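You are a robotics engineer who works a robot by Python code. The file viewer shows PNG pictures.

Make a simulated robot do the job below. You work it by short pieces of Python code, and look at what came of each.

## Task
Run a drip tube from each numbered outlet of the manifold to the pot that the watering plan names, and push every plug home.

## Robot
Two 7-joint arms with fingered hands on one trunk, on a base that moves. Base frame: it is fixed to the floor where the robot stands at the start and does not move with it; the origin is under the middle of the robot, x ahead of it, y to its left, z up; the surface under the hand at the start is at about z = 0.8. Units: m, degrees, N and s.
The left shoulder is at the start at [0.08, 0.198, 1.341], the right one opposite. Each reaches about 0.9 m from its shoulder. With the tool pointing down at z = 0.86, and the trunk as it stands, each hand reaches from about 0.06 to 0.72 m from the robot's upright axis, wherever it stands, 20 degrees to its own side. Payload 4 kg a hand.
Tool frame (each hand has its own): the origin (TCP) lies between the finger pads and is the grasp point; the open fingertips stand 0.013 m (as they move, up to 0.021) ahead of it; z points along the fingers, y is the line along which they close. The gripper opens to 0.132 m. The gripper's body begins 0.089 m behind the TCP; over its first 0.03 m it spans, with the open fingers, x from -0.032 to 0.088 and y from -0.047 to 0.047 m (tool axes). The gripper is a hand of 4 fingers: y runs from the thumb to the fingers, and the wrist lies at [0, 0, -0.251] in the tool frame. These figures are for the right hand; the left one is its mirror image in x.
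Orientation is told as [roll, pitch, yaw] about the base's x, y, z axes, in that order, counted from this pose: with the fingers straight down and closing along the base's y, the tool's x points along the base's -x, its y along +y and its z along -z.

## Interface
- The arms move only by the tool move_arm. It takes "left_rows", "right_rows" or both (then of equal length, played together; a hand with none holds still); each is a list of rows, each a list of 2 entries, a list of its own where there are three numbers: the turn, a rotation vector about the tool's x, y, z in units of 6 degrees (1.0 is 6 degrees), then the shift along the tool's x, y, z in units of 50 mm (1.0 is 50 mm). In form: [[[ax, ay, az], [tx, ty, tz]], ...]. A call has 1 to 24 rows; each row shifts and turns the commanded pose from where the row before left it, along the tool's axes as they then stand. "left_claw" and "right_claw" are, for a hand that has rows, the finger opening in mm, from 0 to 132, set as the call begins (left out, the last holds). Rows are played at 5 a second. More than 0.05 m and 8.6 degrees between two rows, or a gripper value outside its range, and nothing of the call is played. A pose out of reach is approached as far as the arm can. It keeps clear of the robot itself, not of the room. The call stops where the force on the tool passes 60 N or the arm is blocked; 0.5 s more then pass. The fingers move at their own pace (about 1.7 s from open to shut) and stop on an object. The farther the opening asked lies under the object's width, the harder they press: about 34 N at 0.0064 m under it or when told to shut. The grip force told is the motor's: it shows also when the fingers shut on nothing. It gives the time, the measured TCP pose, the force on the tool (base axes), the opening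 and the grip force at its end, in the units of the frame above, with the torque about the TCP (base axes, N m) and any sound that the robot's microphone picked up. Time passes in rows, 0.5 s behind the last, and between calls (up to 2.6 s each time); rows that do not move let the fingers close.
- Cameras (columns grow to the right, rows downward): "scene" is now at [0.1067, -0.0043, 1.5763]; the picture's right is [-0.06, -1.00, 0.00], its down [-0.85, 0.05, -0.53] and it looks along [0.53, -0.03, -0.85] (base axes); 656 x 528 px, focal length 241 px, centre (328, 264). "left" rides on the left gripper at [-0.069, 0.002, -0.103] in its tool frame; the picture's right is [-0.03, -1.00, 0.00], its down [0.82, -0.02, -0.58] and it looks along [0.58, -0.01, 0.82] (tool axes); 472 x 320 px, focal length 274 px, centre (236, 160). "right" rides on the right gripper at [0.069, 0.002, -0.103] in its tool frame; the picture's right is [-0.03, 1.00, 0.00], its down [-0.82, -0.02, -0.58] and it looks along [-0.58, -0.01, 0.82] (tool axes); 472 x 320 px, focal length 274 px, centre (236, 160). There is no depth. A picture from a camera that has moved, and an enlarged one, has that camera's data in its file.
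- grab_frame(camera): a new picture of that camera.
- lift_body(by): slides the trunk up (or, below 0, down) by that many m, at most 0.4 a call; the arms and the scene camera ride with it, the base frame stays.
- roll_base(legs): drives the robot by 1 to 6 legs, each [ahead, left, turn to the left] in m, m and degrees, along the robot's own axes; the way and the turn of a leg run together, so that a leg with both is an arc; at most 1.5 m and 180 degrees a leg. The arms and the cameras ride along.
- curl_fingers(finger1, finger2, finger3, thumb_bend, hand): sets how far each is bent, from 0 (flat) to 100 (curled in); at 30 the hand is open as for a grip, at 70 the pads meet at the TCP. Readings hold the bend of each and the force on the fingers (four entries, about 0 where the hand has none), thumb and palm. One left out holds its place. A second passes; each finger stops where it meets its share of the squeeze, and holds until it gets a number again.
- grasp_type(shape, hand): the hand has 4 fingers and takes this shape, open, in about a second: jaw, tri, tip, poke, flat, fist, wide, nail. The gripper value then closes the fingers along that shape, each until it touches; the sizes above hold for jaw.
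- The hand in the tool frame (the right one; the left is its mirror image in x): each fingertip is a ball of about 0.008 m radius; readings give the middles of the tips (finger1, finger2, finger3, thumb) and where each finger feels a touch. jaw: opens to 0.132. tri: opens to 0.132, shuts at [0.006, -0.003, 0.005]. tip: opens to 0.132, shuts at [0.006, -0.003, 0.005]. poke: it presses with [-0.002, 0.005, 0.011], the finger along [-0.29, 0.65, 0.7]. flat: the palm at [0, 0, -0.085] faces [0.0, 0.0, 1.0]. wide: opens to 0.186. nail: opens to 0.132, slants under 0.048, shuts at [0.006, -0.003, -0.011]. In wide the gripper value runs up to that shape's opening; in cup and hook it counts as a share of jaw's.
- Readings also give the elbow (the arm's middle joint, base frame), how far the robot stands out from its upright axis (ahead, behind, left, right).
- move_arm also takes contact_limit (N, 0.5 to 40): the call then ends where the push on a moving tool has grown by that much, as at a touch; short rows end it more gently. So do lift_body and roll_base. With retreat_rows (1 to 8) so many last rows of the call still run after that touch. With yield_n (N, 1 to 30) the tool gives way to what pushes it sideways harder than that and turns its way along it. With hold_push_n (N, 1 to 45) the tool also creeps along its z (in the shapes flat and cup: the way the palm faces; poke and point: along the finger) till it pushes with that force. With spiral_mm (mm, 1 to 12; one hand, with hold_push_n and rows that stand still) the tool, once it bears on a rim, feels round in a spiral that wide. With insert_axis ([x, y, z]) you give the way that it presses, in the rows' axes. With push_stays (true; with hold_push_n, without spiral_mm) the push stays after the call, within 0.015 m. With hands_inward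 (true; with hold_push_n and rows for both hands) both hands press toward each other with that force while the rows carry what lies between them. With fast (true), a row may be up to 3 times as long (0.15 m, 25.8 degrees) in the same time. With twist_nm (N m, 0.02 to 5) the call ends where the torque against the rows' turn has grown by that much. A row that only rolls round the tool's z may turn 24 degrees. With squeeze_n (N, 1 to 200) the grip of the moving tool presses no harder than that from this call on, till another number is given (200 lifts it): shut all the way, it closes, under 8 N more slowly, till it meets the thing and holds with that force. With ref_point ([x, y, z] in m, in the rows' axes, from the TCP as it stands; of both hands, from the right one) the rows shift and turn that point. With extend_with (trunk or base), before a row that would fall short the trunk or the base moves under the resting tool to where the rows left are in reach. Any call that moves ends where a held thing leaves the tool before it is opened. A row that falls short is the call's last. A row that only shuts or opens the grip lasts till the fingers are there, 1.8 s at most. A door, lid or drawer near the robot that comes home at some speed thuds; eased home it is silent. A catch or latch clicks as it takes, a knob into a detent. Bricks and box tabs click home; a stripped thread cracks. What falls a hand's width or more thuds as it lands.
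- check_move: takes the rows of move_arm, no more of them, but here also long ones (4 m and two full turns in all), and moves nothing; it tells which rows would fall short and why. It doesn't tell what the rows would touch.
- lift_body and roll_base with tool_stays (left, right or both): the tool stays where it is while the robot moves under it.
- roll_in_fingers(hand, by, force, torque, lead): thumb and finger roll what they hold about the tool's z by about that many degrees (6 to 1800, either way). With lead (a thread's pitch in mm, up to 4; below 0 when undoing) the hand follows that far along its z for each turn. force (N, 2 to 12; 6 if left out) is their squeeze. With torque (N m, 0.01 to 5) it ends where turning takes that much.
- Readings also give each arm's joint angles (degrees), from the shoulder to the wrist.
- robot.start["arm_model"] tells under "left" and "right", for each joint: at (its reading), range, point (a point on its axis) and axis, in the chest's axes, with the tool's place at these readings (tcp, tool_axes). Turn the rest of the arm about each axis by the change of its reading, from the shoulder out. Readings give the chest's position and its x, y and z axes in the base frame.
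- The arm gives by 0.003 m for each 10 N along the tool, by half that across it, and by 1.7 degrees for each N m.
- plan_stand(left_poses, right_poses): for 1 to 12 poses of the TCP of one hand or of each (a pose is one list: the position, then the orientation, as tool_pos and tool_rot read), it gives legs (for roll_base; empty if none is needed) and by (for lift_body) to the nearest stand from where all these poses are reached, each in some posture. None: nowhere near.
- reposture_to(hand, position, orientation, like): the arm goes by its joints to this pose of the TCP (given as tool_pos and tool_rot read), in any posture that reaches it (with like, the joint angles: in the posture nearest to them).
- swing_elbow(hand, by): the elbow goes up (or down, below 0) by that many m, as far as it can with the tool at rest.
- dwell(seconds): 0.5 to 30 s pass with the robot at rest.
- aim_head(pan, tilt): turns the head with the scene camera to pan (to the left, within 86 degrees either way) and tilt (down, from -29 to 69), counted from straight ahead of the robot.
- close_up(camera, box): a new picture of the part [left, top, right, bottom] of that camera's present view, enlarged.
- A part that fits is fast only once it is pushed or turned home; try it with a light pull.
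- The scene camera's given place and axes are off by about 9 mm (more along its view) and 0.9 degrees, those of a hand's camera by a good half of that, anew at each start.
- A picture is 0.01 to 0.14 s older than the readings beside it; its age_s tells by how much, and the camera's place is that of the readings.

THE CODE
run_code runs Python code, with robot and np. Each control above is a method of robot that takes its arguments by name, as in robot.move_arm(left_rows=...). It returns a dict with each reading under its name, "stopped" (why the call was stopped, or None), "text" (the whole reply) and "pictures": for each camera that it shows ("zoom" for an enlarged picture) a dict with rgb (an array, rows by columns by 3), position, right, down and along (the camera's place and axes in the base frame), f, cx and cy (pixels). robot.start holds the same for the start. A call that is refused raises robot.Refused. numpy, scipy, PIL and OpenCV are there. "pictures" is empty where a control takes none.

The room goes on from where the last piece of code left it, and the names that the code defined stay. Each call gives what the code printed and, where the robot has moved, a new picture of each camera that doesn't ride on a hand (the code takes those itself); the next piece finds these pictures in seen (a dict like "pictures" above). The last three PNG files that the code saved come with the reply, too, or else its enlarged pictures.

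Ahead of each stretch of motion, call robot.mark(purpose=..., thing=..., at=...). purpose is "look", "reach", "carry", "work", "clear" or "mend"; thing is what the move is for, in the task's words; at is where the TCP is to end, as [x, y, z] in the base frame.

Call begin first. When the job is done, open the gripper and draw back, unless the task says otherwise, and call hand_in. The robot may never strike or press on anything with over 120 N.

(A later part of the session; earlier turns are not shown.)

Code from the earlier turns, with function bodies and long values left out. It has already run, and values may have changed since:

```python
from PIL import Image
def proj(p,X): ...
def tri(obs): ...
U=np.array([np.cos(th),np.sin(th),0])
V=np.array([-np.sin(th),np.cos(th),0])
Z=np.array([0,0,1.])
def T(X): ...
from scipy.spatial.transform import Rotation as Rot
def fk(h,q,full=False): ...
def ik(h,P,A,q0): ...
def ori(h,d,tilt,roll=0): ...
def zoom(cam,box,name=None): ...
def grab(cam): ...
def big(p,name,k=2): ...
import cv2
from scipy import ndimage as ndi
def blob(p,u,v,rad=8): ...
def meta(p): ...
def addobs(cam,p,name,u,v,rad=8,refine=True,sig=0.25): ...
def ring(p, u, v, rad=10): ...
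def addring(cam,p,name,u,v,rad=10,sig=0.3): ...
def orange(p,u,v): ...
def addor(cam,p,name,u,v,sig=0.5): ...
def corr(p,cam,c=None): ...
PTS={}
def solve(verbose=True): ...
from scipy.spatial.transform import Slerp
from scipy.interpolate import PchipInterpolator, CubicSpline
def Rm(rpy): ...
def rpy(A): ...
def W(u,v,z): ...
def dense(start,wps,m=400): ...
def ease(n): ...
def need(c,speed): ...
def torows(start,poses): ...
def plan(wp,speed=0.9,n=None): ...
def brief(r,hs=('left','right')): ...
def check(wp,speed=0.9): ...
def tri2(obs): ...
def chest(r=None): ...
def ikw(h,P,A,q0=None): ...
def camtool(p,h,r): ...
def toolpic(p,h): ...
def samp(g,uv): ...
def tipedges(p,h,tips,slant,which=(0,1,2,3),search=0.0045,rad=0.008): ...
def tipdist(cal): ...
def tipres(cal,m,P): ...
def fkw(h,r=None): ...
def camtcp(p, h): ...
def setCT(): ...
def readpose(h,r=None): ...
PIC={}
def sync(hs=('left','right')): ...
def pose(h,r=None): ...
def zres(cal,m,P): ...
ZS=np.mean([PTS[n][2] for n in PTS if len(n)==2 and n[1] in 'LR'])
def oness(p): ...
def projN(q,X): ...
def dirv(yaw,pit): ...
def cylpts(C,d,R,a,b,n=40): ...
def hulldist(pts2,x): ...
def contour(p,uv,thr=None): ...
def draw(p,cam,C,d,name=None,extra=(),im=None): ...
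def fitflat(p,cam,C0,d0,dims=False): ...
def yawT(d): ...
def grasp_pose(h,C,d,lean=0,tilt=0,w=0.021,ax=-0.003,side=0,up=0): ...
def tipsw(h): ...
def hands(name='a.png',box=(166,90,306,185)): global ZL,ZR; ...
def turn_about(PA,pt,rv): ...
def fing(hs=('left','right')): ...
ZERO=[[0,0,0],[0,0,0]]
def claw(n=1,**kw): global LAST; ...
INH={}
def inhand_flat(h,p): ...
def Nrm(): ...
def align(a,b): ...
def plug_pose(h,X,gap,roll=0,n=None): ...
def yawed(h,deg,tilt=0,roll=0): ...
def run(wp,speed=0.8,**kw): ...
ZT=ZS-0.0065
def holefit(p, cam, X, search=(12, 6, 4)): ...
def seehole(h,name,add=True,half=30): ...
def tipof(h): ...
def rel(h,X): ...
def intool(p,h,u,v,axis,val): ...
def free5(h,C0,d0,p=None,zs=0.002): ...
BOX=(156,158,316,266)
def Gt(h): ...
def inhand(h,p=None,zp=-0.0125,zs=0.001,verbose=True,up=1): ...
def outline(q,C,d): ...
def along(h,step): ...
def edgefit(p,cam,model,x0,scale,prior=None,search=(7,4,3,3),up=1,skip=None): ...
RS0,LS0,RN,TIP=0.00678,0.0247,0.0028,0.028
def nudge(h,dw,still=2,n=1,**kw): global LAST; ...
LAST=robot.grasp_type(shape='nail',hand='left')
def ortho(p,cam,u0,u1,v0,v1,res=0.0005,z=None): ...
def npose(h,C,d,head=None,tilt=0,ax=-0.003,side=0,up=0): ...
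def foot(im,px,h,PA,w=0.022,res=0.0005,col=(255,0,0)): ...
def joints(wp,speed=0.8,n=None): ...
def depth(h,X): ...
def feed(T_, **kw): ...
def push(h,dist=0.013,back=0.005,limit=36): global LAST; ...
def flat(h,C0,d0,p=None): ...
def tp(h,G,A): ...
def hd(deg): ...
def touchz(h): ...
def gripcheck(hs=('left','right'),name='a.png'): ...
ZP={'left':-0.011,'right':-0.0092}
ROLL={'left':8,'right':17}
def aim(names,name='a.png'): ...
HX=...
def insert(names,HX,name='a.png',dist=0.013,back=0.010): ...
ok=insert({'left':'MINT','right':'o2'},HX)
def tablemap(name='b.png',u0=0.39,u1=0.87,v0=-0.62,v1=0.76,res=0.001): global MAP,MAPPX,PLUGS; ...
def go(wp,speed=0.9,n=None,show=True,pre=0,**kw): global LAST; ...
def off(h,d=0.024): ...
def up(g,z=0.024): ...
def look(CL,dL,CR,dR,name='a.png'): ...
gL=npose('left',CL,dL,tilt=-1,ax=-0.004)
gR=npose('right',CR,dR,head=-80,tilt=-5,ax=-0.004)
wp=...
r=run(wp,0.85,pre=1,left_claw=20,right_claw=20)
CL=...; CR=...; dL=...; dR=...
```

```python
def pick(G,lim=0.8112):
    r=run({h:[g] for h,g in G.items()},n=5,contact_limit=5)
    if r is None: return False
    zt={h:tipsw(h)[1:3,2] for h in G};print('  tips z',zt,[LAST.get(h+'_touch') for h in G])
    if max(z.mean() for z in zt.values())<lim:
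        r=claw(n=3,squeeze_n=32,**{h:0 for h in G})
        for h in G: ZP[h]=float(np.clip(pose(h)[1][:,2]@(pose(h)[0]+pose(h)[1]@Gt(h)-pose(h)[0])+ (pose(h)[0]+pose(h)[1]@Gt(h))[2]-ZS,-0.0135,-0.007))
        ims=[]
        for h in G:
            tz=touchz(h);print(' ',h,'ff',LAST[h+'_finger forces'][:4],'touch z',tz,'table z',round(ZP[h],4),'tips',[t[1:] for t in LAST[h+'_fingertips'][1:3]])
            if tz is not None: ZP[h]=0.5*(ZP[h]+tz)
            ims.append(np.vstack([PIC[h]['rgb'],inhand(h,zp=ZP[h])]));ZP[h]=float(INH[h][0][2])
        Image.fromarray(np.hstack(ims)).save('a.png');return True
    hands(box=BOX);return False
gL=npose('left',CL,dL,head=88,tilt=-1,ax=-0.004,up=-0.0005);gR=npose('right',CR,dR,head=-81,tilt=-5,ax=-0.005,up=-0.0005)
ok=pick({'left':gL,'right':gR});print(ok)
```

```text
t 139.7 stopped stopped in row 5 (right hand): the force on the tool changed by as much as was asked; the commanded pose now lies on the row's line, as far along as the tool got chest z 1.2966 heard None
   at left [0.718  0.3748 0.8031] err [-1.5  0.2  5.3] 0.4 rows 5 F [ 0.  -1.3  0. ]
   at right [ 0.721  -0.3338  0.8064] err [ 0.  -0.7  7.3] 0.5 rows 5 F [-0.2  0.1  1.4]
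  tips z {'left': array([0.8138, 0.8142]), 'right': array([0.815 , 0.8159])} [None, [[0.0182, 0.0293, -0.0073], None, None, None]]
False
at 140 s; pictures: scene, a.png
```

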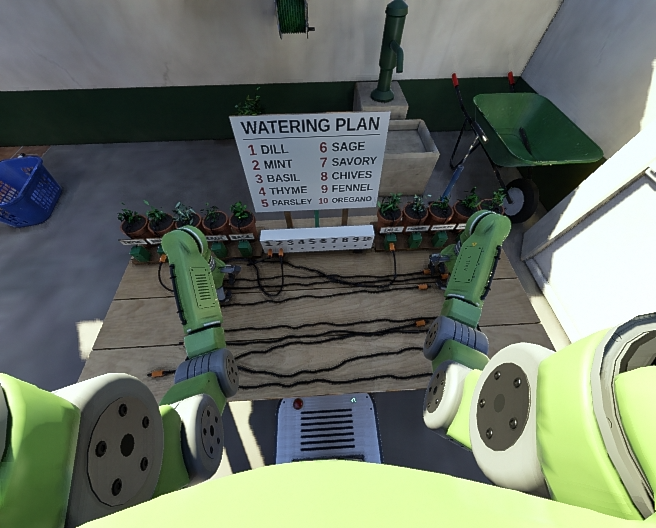

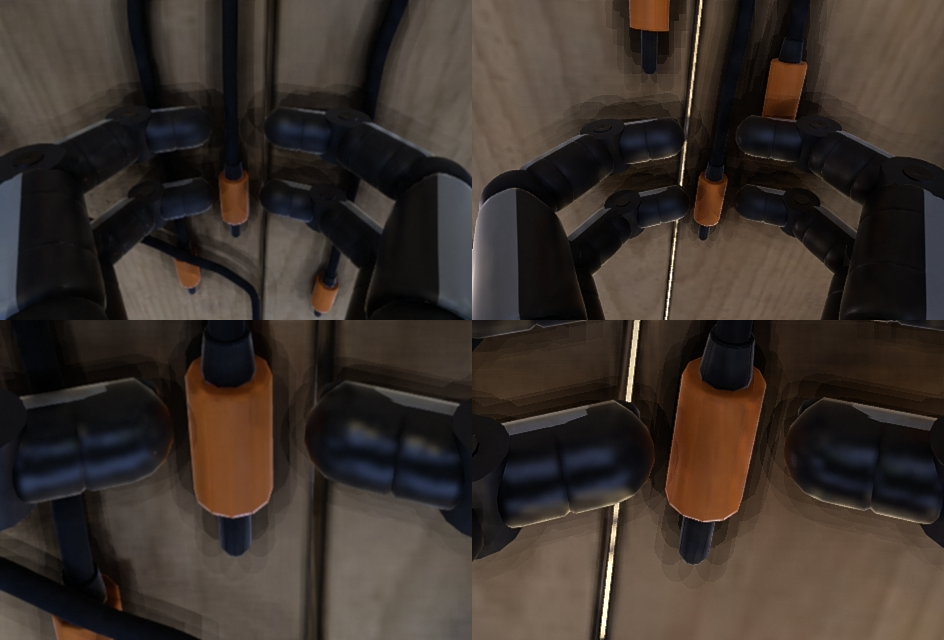

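```python
gR2=(gR[0]-0.0135*U-0.001*V,gR[1]);P,A=pose('right')
r=run({'left':[gL],'right':[(P-0.010*U-0.001*Z,A),gR2]},n=5,contact_limit=5)
def shut(hs=('left','right')):
    claw(n=3,squeeze_n=32,**{h:0 for h in hs});ims=[]
    for h in hs:
        P,A=pose(h);ZP[h]=float(np.clip(-0.011+(P+A@Gt(h))[2]-ZS,-0.0135,-0.007))
        tz=touchz(h);print(' ',h,'ff',LAST[h+'_finger forces'][:4],'touch z',tz,'table z',round(ZP[h],4),'tips',[t[1:] for t in LAST[h+'_fingertips'][1:3]])
        if tz is not None: ZP[h]=0.5*(ZP[h]+tz)
        ims.append(np.vstack([PIC[h]['rgb'],inhand(h,zp=ZP[h])]));ZP[h]=float(INH[h][0][2])
    Image.fromarray(np.hstack(ims)).save('a.png')
def low(hs=('left','right'),lim=0.8112):
    zt={h:tipsw(h)[1:3,2] for h in hs};print('  tips z',zt,[LAST.get(h+'_touch') for h in hs]);return max(z.mean() for z in zt.values())<lim
if low(): shut()
else: hands(box=BOX)
```

```text
t 141.5 stopped stopped in row 5 (right hand): the force on the tool changed by as much as was asked; the commanded pose now lies on the row's line, as far along as the tool got chest z 1.2966 heard None
   at left [0.7187 0.3766 0.7998] err [-0.8  2.   2. ] 0.4 rows 5 F [-0.1  0.1  0.4]
   at right [ 0.708  -0.3346  0.8027] err [ 0.5 -0.6  3.6] 0.8 rows 5 F [0.  0.4 1. ]
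  tips z {'left': array([0.8106, 0.8111]), 'right': array([0.8125, 0.8119])} [None, [[0.0177, 0.0374, -0.0093], None, None, None]]
at 142 s; pictures: scene, a.png
```

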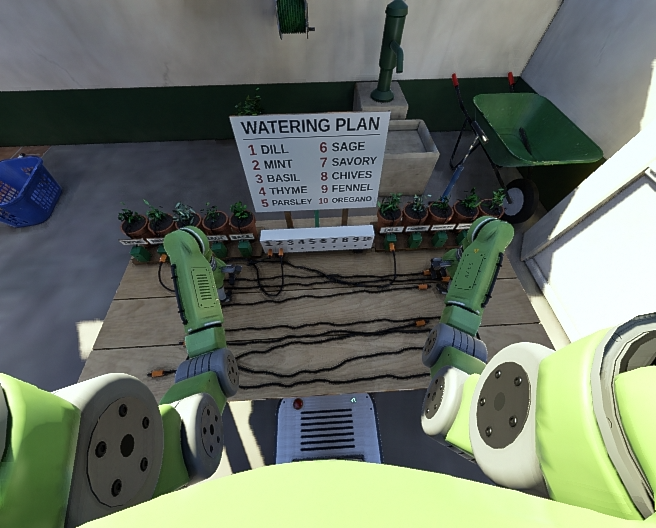

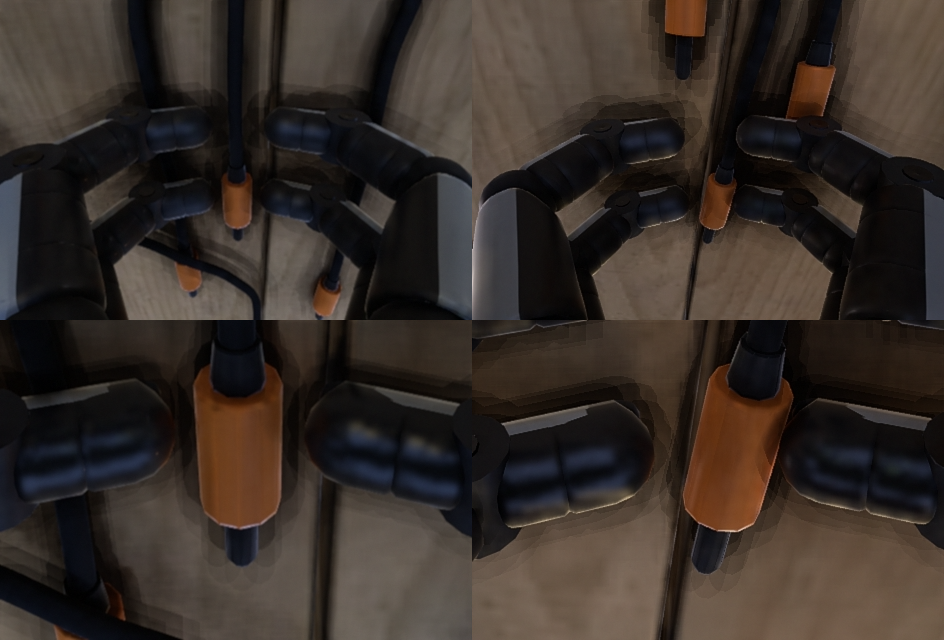

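```python
r=go({'left':[(pose('left')[0]-0.0025*Z,pose('left')[1])],'right':[(pose('right')[0]-0.004*Z-0.002*U,pose('right')[1])]},n=1)
if low(): shut()
else: hands(box=BOX)
```

```text
t 142.3 stopped None chest z 1.2964 heard None
   at left [0.7208 0.3764 0.7978] err [ 2.1 -0.2  0.5] 0.3 rows 1 F [-1.4  0.2  4.2]
   at right [ 0.7063 -0.3347  0.8017] err [ 0.3 -0.   3. ] 0.3 rows 1 F [-0.6 -0.3  7.4]
  tips z {'left': array([0.8087, 0.809 ]), 'right': array([0.8114, 0.8108])} [None, [[0.0177, 0.0389, -0.0088], None, None, None]]
  left ff [0.0, 26.8, 25.9, 0.0] touch z -0.012050000000000002 table z -0.0095 tips [[0.0133, -0.0117], [-0.0087, -0.0126]]
  left in hand: ahead,y,z mm [ 21.6   1.9 -11.2] yaw,nose-down deg [-0.4 -1.8] (136, 55, 0.44)
  right ff [10.9, 17.8, 17.8, 0.1] touch z -0.006 table z -0.007 tips [[0.0118, -0.0118], [-0.0127, -0.0114]]
  right in hand: ahead,y,z mm [20.3  0.3 -9. ] yaw,nose-down deg [-0.8 -7.7] (132, 64, 0.47)
at 147 s; pictures: scene, a.png
```

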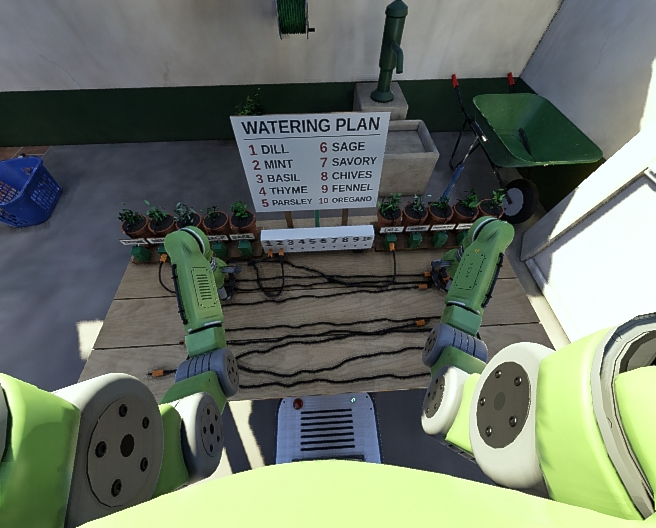

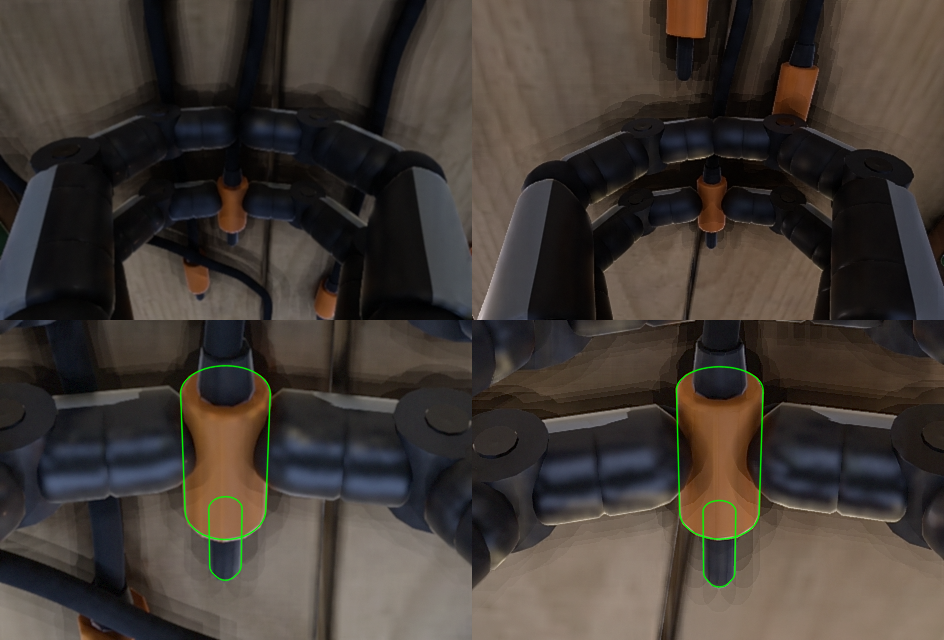

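```python
ROLL={'left':0,'right':17}
pL=plug_pose('left',PTS['BASIL'],0.014,ROLL['left']);pR=plug_pose('right',PTS['o3'],0.016,ROLL['right'])
PL_,AL_=pose('left');PR_,AR_=pose('right')
wp={'left':[(PL_+0.022*Z-0.002*U,AL_),(W(0.685,0.378,0.838),yawed('left',80,2)),(W(0.69,0.345,0.85),yawed('left',35,4)),(W(0.725,0.32,0.846),yawed('left',5,1)),pL],
    'right':[(PR_+0.022*Z-0.004*U,AR_),(W(0.61,-0.325,0.835),yawed('right',-88,4)),(W(0.595,-0.20,0.84),yawed('right',-68,8)),(W(0.635,0.03,0.845),yawed('right',-35,8,7)),(W(0.705,0.145,0.848),yawed('right',-6,2,15)),pR]}
Q=joints(wp,0.8);print(Q['right'].round())
```

```text
left 21 rows; max err 0.0 min q [  7. -26.  23.  47. 127. 131.  36.] max q [ 16.   1.  63.  84. 132. 138. 113.] max step [ 1. 11. 25. 16.  3.  5.  6.]
  right 21 rows; max err 0.0 min q [-33. -37.  11.  53. 119. 130.  69.] max q [ 33.  29.  60. 108. 152. 140. 105.] max step [ 8. 12. 28. 20.  4.  6.  7.]
[[ 31.   5.  27.  73. 132. 138.  88.]
 [ 32.  -6.  56.  53. 137. 132.  92.]
 [ 32. -16.  60.  60. 133. 133.  93.]
 [ 33. -24.  60.  71. 129. 135.  92.]
 [ 32. -29.  57.  82. 125. 136.  92.]
 [ 27. -33.  53.  91. 123. 138.  89.]
 [ 19. -35.  49.  98. 121. 139.  90.]
 [ 11. -36.  46. 103. 119. 140.  92.]
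 [  3. -37.  44. 107. 119. 140.  94.]
 [ -5. -36.  43. 108. 120. 140.  97.]
 [-12. -35.  42. 107. 121. 139. 100.]
 [-19. -33.  43. 105. 122. 138. 103.]
 [-25. -30.  43. 103. 123. 137. 104.]
 [-29. -27.  42. 100. 125. 135. 105.]
 [-31. -23.  42.  96. 129. 133. 103.]
 [-32. -18.  41.  92. 133. 131. 100.]
 [-33. -12.  37.  89. 136. 131.  96.]
 [-32.  -4.  30.  88. 140. 131.  90.]
 [-30.   6.  20.  89. 143. 131.  83.]
 [-28.  15.  17.  80. 147. 132.  76.]
 [-25.  24.  13.  70. 150. 132.  71.]
 [-24.  29.  11.  64. 152. 130.  69.]]
at 147 s; pictures: none, as the robot has not moved
```

```python
robot.mark(purpose='carry',thing='drip tube from outlet 3 to the BASIL pot',at=list(map(float,pR[0])))
r=run(wp,0.78)
if r and not r['stopped']: HX=aim({'left':'BASIL','right':'o3'})
tablemap()
```

```text
t 152.3 stopped None chest z 1.2967 heard None
   at left [0.7703 0.3185 0.837 ] err [ 1.8  1.1 -3. ] 0.2 rows 21 F [ 0.7  0.2 -0.4]
   at right [0.769  0.1575 0.8334] err [ -0.1   0.4 -10.5] 0.8 rows 21 F [-2.1  0.   1. ]
  left ff [0.0, 27.1, 27.0, 0.0] touch z -0.0112
  left in hand: ahead,y,z mm [ 21.6   1.9 -11. ] yaw,nose-down deg [-0.3 -2.5] (125, 56, 0.59)
  hole BASIL offset left,up, radius mm [2.05 0.36 3.47] 40 0.26
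  tip in, left, up mm [-12.2  -0.9  -3.3] yaw,up deg [-0.1  0.6]
  right ff [0.1, 26.1, 25.9, 0.0] touch z -0.0053
  right in hand: ahead,y,z mm [20.7  0.7 -8.3] yaw,nose-down deg [ 0.2 -5.6] (118, 58, 0.47)
  hole o3 offset left,up, radius mm [-0.88  0.23  3.54] 40 0.25
  tip in, left, up mm [-15.8   2.7 -12.9] yaw,up deg [ 1.7 -2.4]
[(0.8188, 0.1603, 180.0, 83.0), (0.7407, -0.2979, 90.0, 370.0), (0.6882, -0.2699, 102.0, 352.0), (0.6615, 0.4881, 85.0, 366.0), (0.586, -0.3251, 92.0, 341.0), (0.5724, -0.2394, 64.0, 168.0), (0.4719, 0.5189, 93.0, 350.0)]
at 152 s; pictures: scene, a.png, b.png
```

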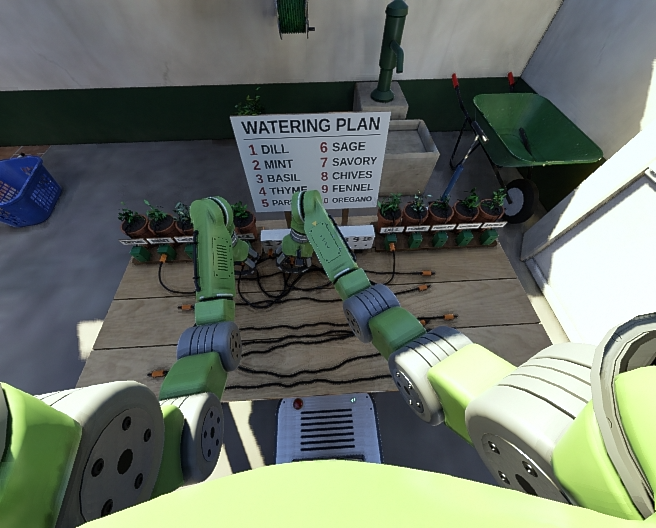

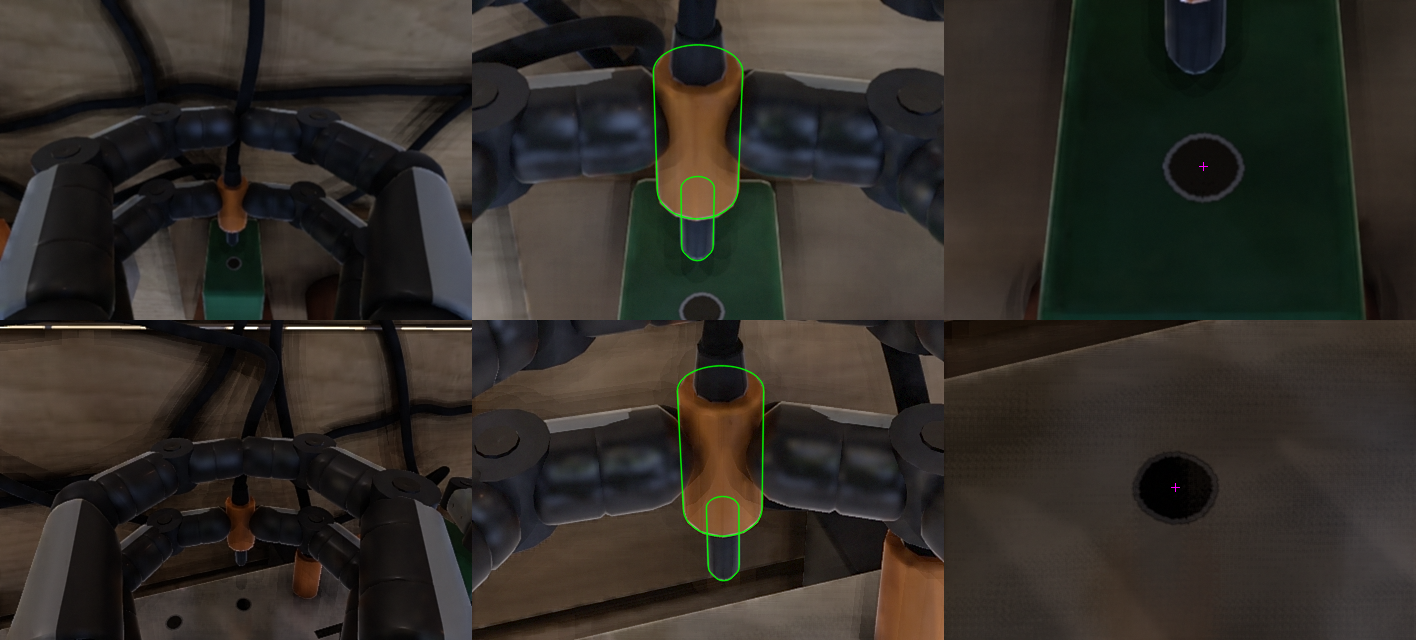

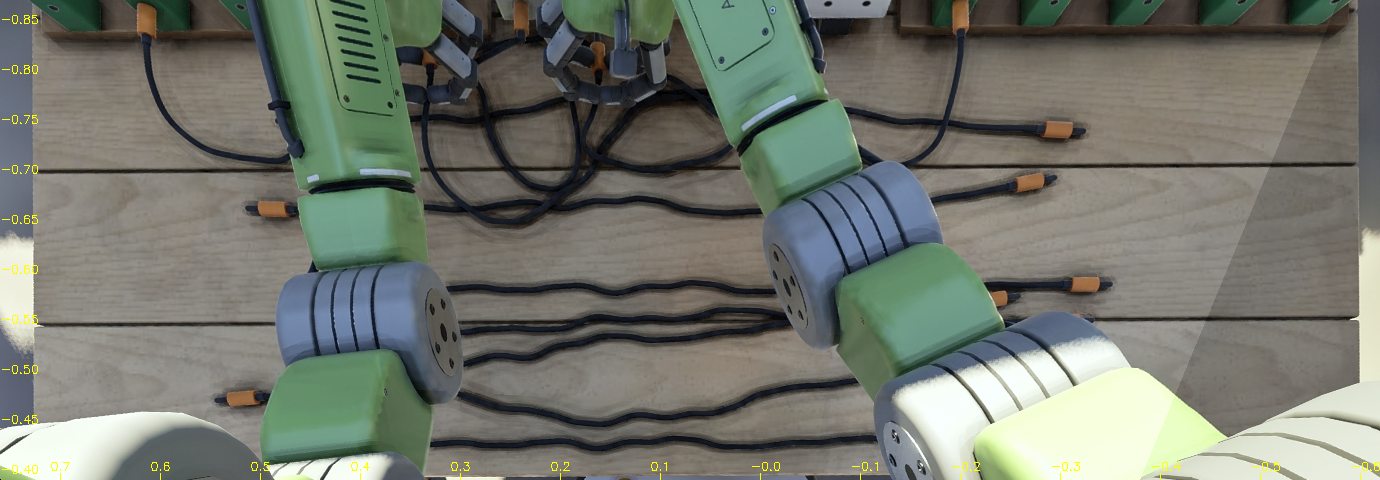

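```python
def soften(h,maxup=3.5):
    C,d=INH[h];pit=-np.degrees(np.arcsin(d[2]))
    if pit>maxup:
        tip=C+d*TIP;d2=np.r_[d[:2]/np.linalg.norm(d[:2])*np.cos(np.radians(maxup)),-np.sin(np.radians(maxup))];INH[h]=(tip-d2*TIP,d2)
soften('right')
r=go({h:[plug_pose(h,HX[h],0.009,ROLL[h])] for h in HX},n=3)
HX=aim({'left':'BASIL','right':'o3'},'c.png');soften('right')
ok=insert({'right':'o3','left':'BASIL'},HX);print(ok);fing()
```

```text
t 154.1 stopped None chest z 1.2964 heard None
   at left [0.7731 0.3195 0.8409] err [-0.2  0.2  0.1] 0.3 rows 3 F [ 0.4  0.1 -0.5]
   at right [0.7767 0.1558 0.8418] err [ 0.4 -1.1 -0.6] 0.2 rows 3 F [-0.8  0.8  0.2]
  left ff [0.0, 27.2, 27.1, 0.1] touch z -0.0114
  left in hand: ahead,y,z mm [ 21.7   1.9 -10.9] yaw,nose-down deg [-0.2 -2.4] (128, 56, 0.59)
  hole BASIL offset left,up, radius mm [1.31 0.53 3.47] 40 0.23
  tip in, left, up mm [-9.2  0.7 -0.2] yaw,up deg [-0.2 -0.1]
  right ff [0.1, 26.1, 25.8, 0.1] touch z -0.00635
  right in hand: ahead,y,z mm [20.5  0.7 -8.5] yaw,nose-down deg [ 0.1 -4.5] (116, 55, 0.45)
  hole o3 offset left,up, radius mm [-1.97  0.4   3.51] 40 0.21
  tip in, left, up mm [-8.8 -0.  -0.9] yaw,up deg [-0.6  1.1]
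  right fed to 7.9 mm, F [-3.5 -0.5  0.5] None
  left fed to 6.0 mm, F [-4.   1.1  0.1] None
  right t 158.2 heard snap stopped None moved [ 7.8  0.5 -1.4] F [ 2.3 -0.  -0.4] ff [0.0, 26.9, 27.5, 0.1]
  left t 160.4 heard snap stopped None moved [7.9 0.2 0.6] F [ 9.4  1.7 -2. ] ff [0.0, 27.3, 28.1, 0.0]
  right in hand: ahead,y,z mm [19.2  0.3 -9.3] yaw,nose-down deg [-0.1 -1.2] (111, 0, 0.31)
  tip in, left, up mm [13.9  1.2  0.1] yaw,up deg [ 0.4 -2.3]
  left in hand: ahead,y,z mm [23.7  1.6 -8.5] yaw,nose-down deg [-1.3 -6. ] (130, 10, 0.8)
  tip in, left, up mm [17.3  0.8  0.3] yaw,up deg [1.3 3.4]
{'right': 'snap', 'left': 'snap'}
  left w 0.0027 g 31.6 ff [0.0, 27.3, 28.1, 0.0, 0.1, 0.0] tips [[-0.0184, 0.0073, -0.011], [0.0177, 0.0128, -0.0117], [0.0181, -0.009, -0.0129], [-0.0191, -0.0077, -0.0116]] touch [None, [0.0174, 0.0083, -0.0114], [0.0186, -0.005, -0.0109], None]
  right w 0.0 g 32.3 ff [0.1, 26.4, 26.8, 0.0, 0.0, 0.0] tips [[0.0176, 0.0063, -0.0116], [-0.018, 0.0119, -0.0112], [-0.0182, -0.0122, -0.0108], [0.0179, -0.0031, -0.0097]] touch [None, [-0.0175, 0.0068, -0.0063], [-0.0178, -0.0069, -0.0052], None]
at 160 s; pictures: scene, c.png, a.png
```

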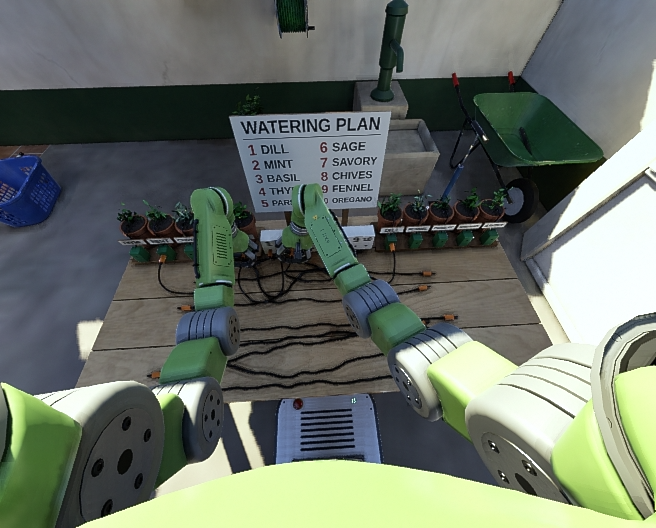

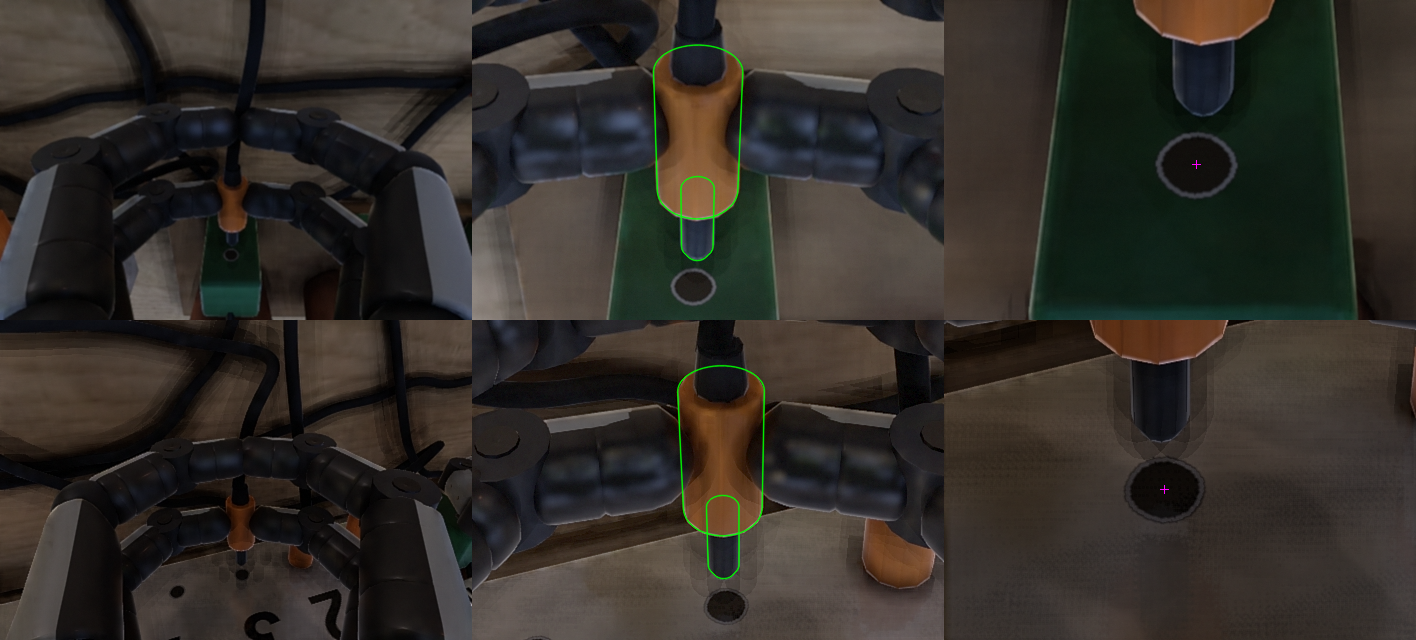

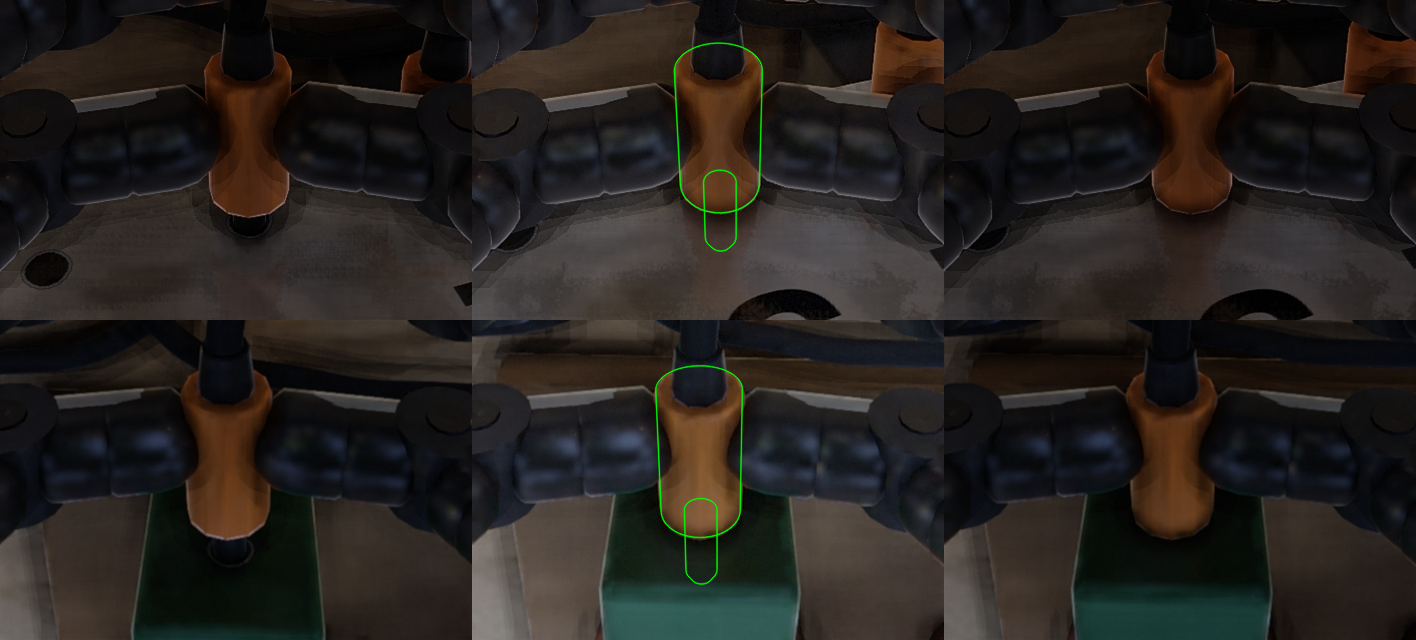

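```python
CL,dL,CR,dR=W(0.748,0.461,ZS),hd(92),W(0.740,-0.297,ZS),hd(-90)
gL=npose('left',CL,dL,tilt=-1,ax=-0.004);gR=npose('right',CR,dR,tilt=-1,ax=-0.004)
wp={'left':[off('left'),(W(0.755,0.36,0.872),yawed('left',25,2)),(W(0.742,0.43,0.856),yawed('left',72,1)),up(gL,0.036)],
    'right':[off('right'),(W(0.755,0.07,0.878),yawed('right',-10,3,10)),(W(0.735,-0.19,0.872),yawed('right',-65,3)),up(gR)]}
joints(wp,0.85)
robot.mark(purpose='reach',thing='both plugs of the fourth drip tube',at=list(map(float,gR[0])))
r=run(wp,0.85,pre=1,left_claw=20,right_claw=20)
if r and not r['stopped']: CL,dL,CR,dR=look(CL,dL,CR,dR);tablemap()
```

```text
left 16 rows; max err 0.0 min q [  6. -12.  37.  41. 126. 131.  30.] max q [ 23.  10.  66.  60. 133. 140. 111.] max step [ 2.  8. 24. 20.  5.  7.  7.]
  right 16 rows; max err 0.0 min q [-24. -19.  12.  57. 125. 123.  70.] max q [ 20.  30.  67.  66. 154. 139. 112.] max step [ 4. 16. 21.  6.  6.  7.  6.]
t 166.8 stopped None chest z 1.2973 heard None
   at left [0.746  0.4369 0.8321] err [-2.8 -1.9 -2.2] 0.4 rows 16 F [ 0.1 -0.1 -0.3]
   at right [ 0.7407 -0.2742  0.8213] err [ 0.7  0.6 -1. ] 0.6 rows 16 F [0.3 0.8 0. ]
  plug left [0.7492 0.4541 0.808 ] 89.7 (133, 57, 0.29)
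  plug right [ 0.7398 -0.2942  0.808 ] -93.1 (152, 50, 0.46)
[(0.7513, 0.4525, 15.0, 108.0), (0.6879, -0.2684, 111.0, 314.0), (0.5728, -0.2242, 127.0, 73.0)]
at 167 s; pictures: scene, a.png, b.png
```

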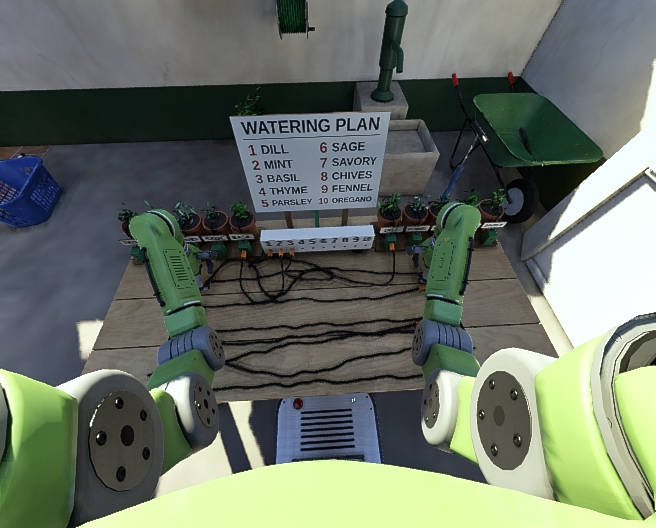

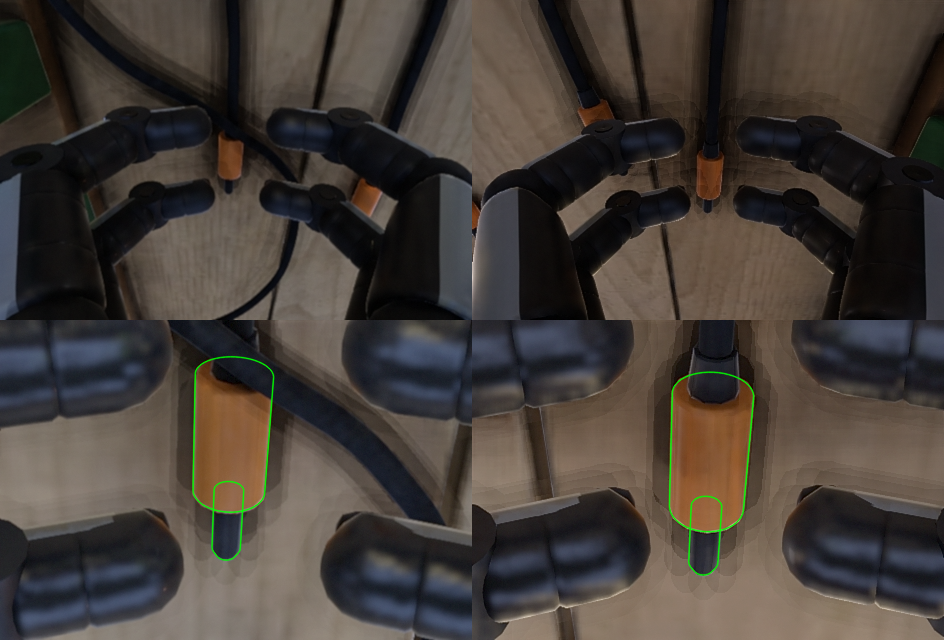

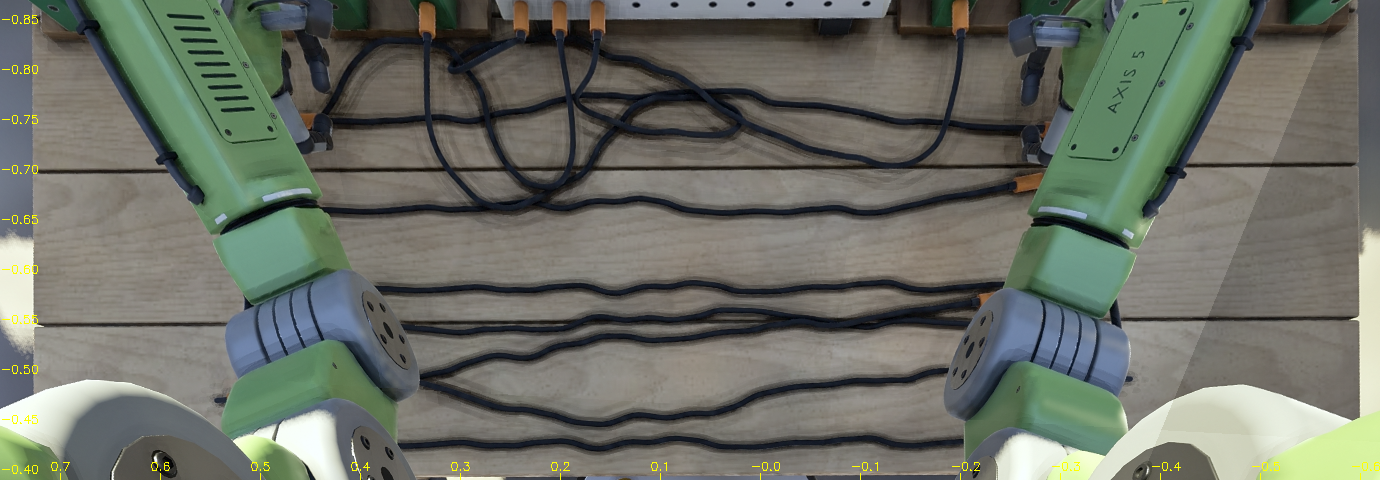

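```python
gL=npose('left',CL,dL,head=90,tilt=-1,ax=-0.004,up=-0.0005);gR=npose('right',CR,dR,tilt=-2,ax=-0.004,up=-0.0005)
A0=yawed('left',90,0)
wp={'left':[(gL[0]+0.050*dL+0.022*Z,A0),(gL[0]+0.053*dL+0.005*Z,A0),(gL[0]+0.040*dL+0.0035*Z,A0),(gL[0]+0.003*Z,A0)],'right':[up(gR,0.003)]}
r=run(wp,n=12)
a=flat('left',CL,dL);b=flat('right',CR,dR);low()
Image.fromarray(np.vstack([np.hstack([PIC['left']['rgb'],PIC['right']['rgb']]),np.hstack([a[2],b[2]])])).save('a.png')
```

```text
t 169.6 stopped None chest z 1.2974 heard None
   at left [0.7482 0.4331 0.803 ] err [-0.9  1.3  2.2] 0.5 rows 12 F [0.6 2.  1. ]
   at right [ 0.7417 -0.272   0.8023] err [ 0.7 -0.1  1.2] 0.4 rows 12 F [ 0.9  0.2 -0.8]
  plug left [0.7462 0.4542 0.808 ] 93.7 (168, 52, 0.45)
  plug right [ 0.7413 -0.2965  0.808 ] -92.9 (164, 44, 0.63)
  tips z {'left': array([0.8139, 0.8145]), 'right': array([0.8127, 0.8126])} [None, None]
at 170 s; pictures: scene, a.png
```

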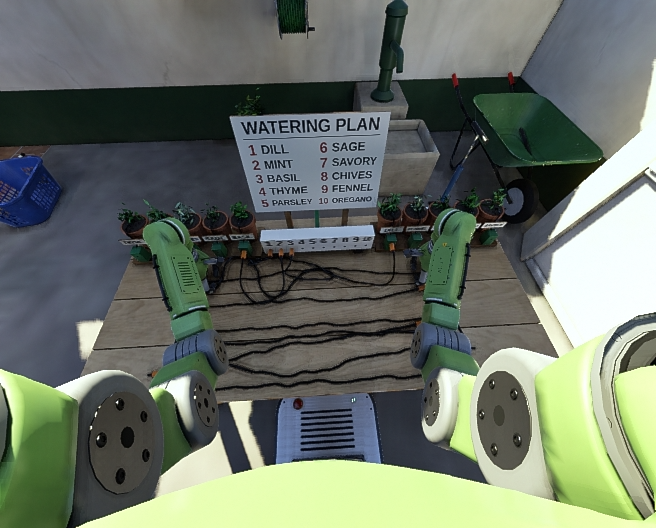

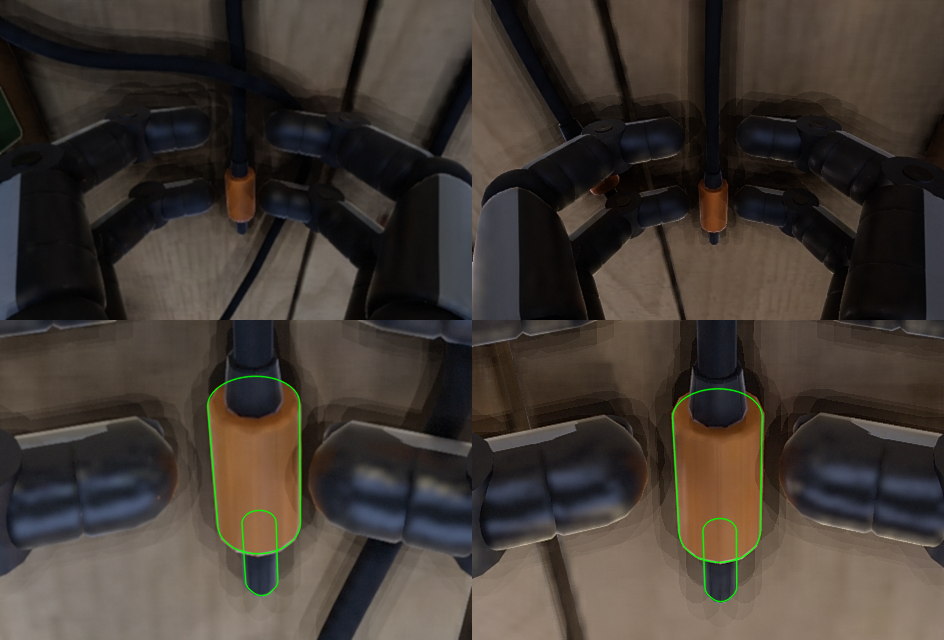

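```python
PL_,AL_=pose('left');PR_,AR_=pose('right')
r=go({'left':[(PL_-0.0055*Z-0.003*U-0.001*V,AL_)],'right':[(PR_-0.0048*Z,AR_)]},n=2)
if low(lim=0.812): shut()
else: hands(box=BOX)
```

```text
t 170.6 stopped None chest z 1.2974 heard None
   at left [0.7486 0.4322 0.7999] err [3.4 0.1 2.3] 0.3 rows 2 F [1.4 3.6 5.7]
   at right [ 0.7395 -0.2709  0.7978] err [-2.2  1.1  0.3] 0.1 rows 2 F [-0.6  0.1  3.2]
  tips z {'left': array([0.8106, 0.8112]), 'right': array([0.8082, 0.808 ])} [None, [None, [-0.0215, 0.0151, -0.0032], [-0.0214, -0.0149, -0.0032], None]]
  left ff [0.0, 12.0, 13.3, 0.0] touch z -0.01015 table z -0.0098 tips [[0.0121, -0.0126], [-0.0121, -0.012]]
  left in hand: ahead,y,z mm [ 21.4  -0.5 -11. ] yaw,nose-down deg [ 4.1 -2.4] (130, 57, 0.43)
  right ff [0.0, 26.8, 28.7, 0.0] touch z -0.01265 table z -0.0124 tips [[0.0103, -0.0127], [-0.0118, -0.0131]]
  right in hand: ahead,y,z mm [ 23.1  -0.7 -13.5] yaw,nose-down deg [ 1.1 -5.6] (143, 57, 0.34)
at 173 s; pictures: scene, a.png
```

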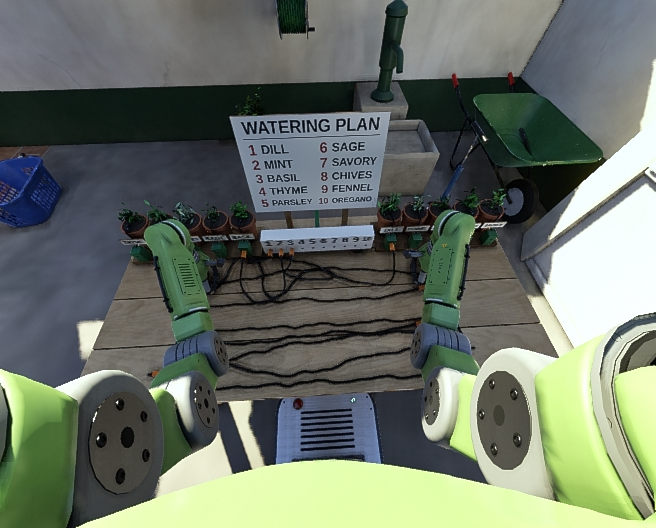

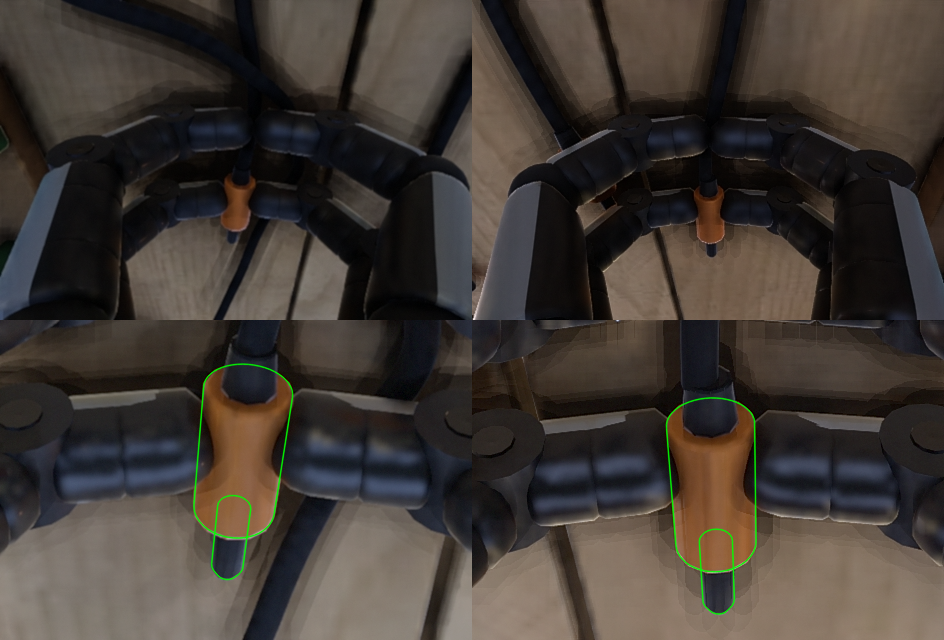

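```python
def timed(tw):
    n=max(w[-1][0] for w in tw.values());rows={};ps={}
    for h,w in tw.items():
        st=pose(h);w=[(0,st)]+list(w);t=np.array([x[0] for x in w],float)
        Ps=np.array([T(x[1][0]) for x in w]);Rs=Rot.from_matrix([x[1][1] for x in w])
        mid=Slerp([0,1],Rs[[0,-1]])(0.5);rv=(Rs*mid.inv()).as_rotvec()
        tt=np.r_[-3,t,t[-1]+3];ext=lambda a:np.vstack([a[:1],a,a[-1:]]);k=np.minimum(np.arange(1,n+1),t[-1])
        Pk=PchipInterpolator(tt,ext(Ps))(k);Rk=Rot.from_rotvec(PchipInterpolator(tt,ext(rv))(k))*mid
        ps[h]=[(W(*p),R.as_matrix()) for p,R in zip(Pk,Rk)];rows[h+'_rows']=torows(st,ps[h])
        a=np.array(rows[h+'_rows']);q=np.array(LAST[h+'_joint angles'],float);Q=[];E=[]
        for P,A in ps[h][1::2]+ps[h][-1:]: q,e=ikw(h,P,A,q);Q.append(q);E.append(e)
        print(' ',h,n,'rows, max shift',np.linalg.norm(a[:,1],axis=1).max().round(2),'max turn',(np.linalg.norm(a[:,0],axis=1).max()*6).round(1),'ik err',round(max(E),1),'J5,J6 max',np.array(Q).max(0)[4:6].round())
    if len(ps)==2:
        d=[np.linalg.norm(a[0]-b[0]) for a,b in zip(ps['left'],ps['right'])];print('  hands apart',round(min(d),3),round(max(d),3))
    t=robot.check_move(**rows)['text'].split('\n')[0];print(' ',t)
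    ok='every row is in reach' in t and all(np.linalg.norm(r_[1])<1 and np.linalg.norm(r_[0])*6<8.6 for v in rows.values() for r_ in v) and n<=24
    return (rows,ps) if ok else None
def play(pl,**kw):
    global LAST
    rows,ps=pl;r=robot.move_arm(**rows,**kw);LAST=r;sync()
    print('t',r['clock'],'stopped',r['stopped'],'chest z',r['chest position'][2],'heard',r.get('heard'))
    for h in ps:
        P,A=pose(h);print('   at',h,T(P),'err',(T(P-ps[h][-1][0])*1000).round(1),'F',T(np.array(r[h+'_contact_force'])).round(1),'q',r[h+'_joint angles'])
    return r
def pressed(h): return max(0,LAST[h+'_contact_force'][2])*0.0007*Z
def pre(h,n,gap=0.013):
    g=plug_pose(h,PTS[n],gap,ROLL[h]);return (g[0]+pressed(h),g[1])
ROLL={'left':16,'right':18};soften('right');soften('left')
PL_,AL_=pose('left');PR_,AR_=pose('right');print(LAST['left_contact_force'],LAST['right_contact_force'])
tw={'left':[(2,(PL_+0.026*Z,AL_)),(8,(W(0.725,0.44,0.845),yawed('left',85,1))),(14,(W(0.712,0.55,0.865),yawed('left',55,2,7))),(20,(W(0.735,0.655,0.853),yawed('left',14,0,14))),(24,pre('left','THYME'))],
    'right':[(2,(PR_+0.028*Z-0.002*U,AR_)),(7,(W(0.615,-0.255,0.842),yawed('right',-92,5))),(11,(W(0.605,-0.14,0.845),yawed('right',-70,8))),(16,(W(0.64,0.05,0.848),yawed('right',-36,7,8))),(20,(W(0.705,0.112,0.85),yawed('right',-10,1,15))),(24,pre('right','o4'))]}
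pl=timed(tw)
```

```text
[-0.6, 1.4, 3.8] [-0.1, 0.5, -0.2]
  left 24 rows, max shift 0.47 max turn 8.1 ik err 0.0 J5,J6 max [133. 133.]
  right 24 rows, max shift 0.88 max turn 8.1 ik err 0.0 J5,J6 max [152. 143.]
  hands apart 0.543 0.703
  every row is in reach
at 173 s; pictures: scene
```

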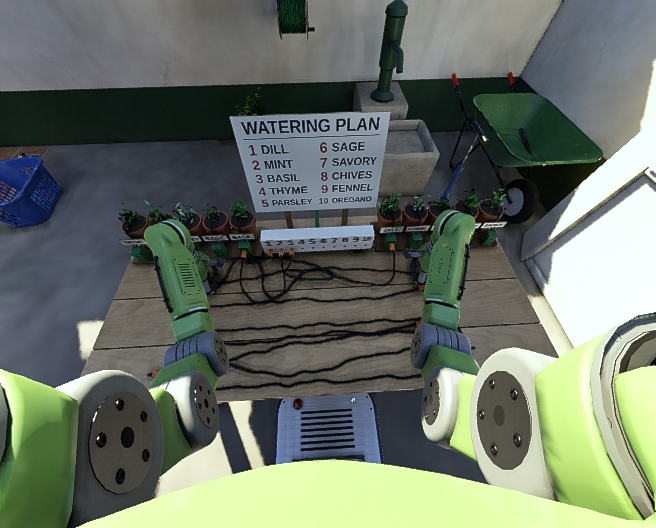

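```python
robot.mark(purpose='carry',thing='drip tube from outlet 4 to the THYME pot',at=list(map(float,pl[1]['right'][-1][0])))
r=play(pl)
if not r['stopped']: HX=aim({'left':'THYME','right':'o4'})
tablemap()
```

```text
t 178.1 stopped None chest z 1.2977 heard None
   at left [0.7679 0.6705 0.8436] err [-0.5  2.6  0.6] F [-0.1 -0.4  0.5] q [36.5, 34.4, 18.0, 44.6, 130.7, 108.3, 23.0]
   at right [0.77   0.1218 0.8388] err [ 0.1 -3.2  0.9] F [-0.5 -0.3  0.1] q [-21.0, 17.9, 20.2, 68.2, 152.6, 128.1, 69.9]
  left ff [0.0, 30.3, 31.2, 0.0] touch z -0.01
  left in hand: ahead,y,z mm [21.7 -0.2 -9.6] yaw,nose-down deg [ 3.7 -4.5] (127, 56, 0.45)
  hole THYME offset left,up, radius mm [ 3.11 -0.11  3.51] 40 0.22
  tip in, left, up mm [-13.2  -0.7   2.8] yaw,up deg [-0.2  1.9]
  right ff [0.0, 28.5, 28.6, 0.0] touch z -0.0118
  right in hand: ahead,y,z mm [ 22.3  -0.6 -13.4] yaw,nose-down deg [  0.5 -10.7] (142, 67, 0.47)
  hole o4 offset left,up, radius mm [-1.57  0.78  3.54] 40 0.24
  tip in, left, up mm [-14.   -2.6   2.7] yaw,up deg [-2.9  7. ]
[(0.6879, -0.2701, 104.0, 351.0), (0.6613, 0.4882, 84.0, 370.0), (0.586, -0.3249, 92.0, 344.0), (0.5822, 0.4354, 89.0, 354.0), (0.5712, -0.2335, 95.0, 328.0), (0.5494, 0.4541, 83.0, 364.0), (0.5494, -0.3056, 94.0, 362.0), (0.5086, 0.4048, 73.0, 344.0)]
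at 178 s; pictures: scene, a.png, b.png
```

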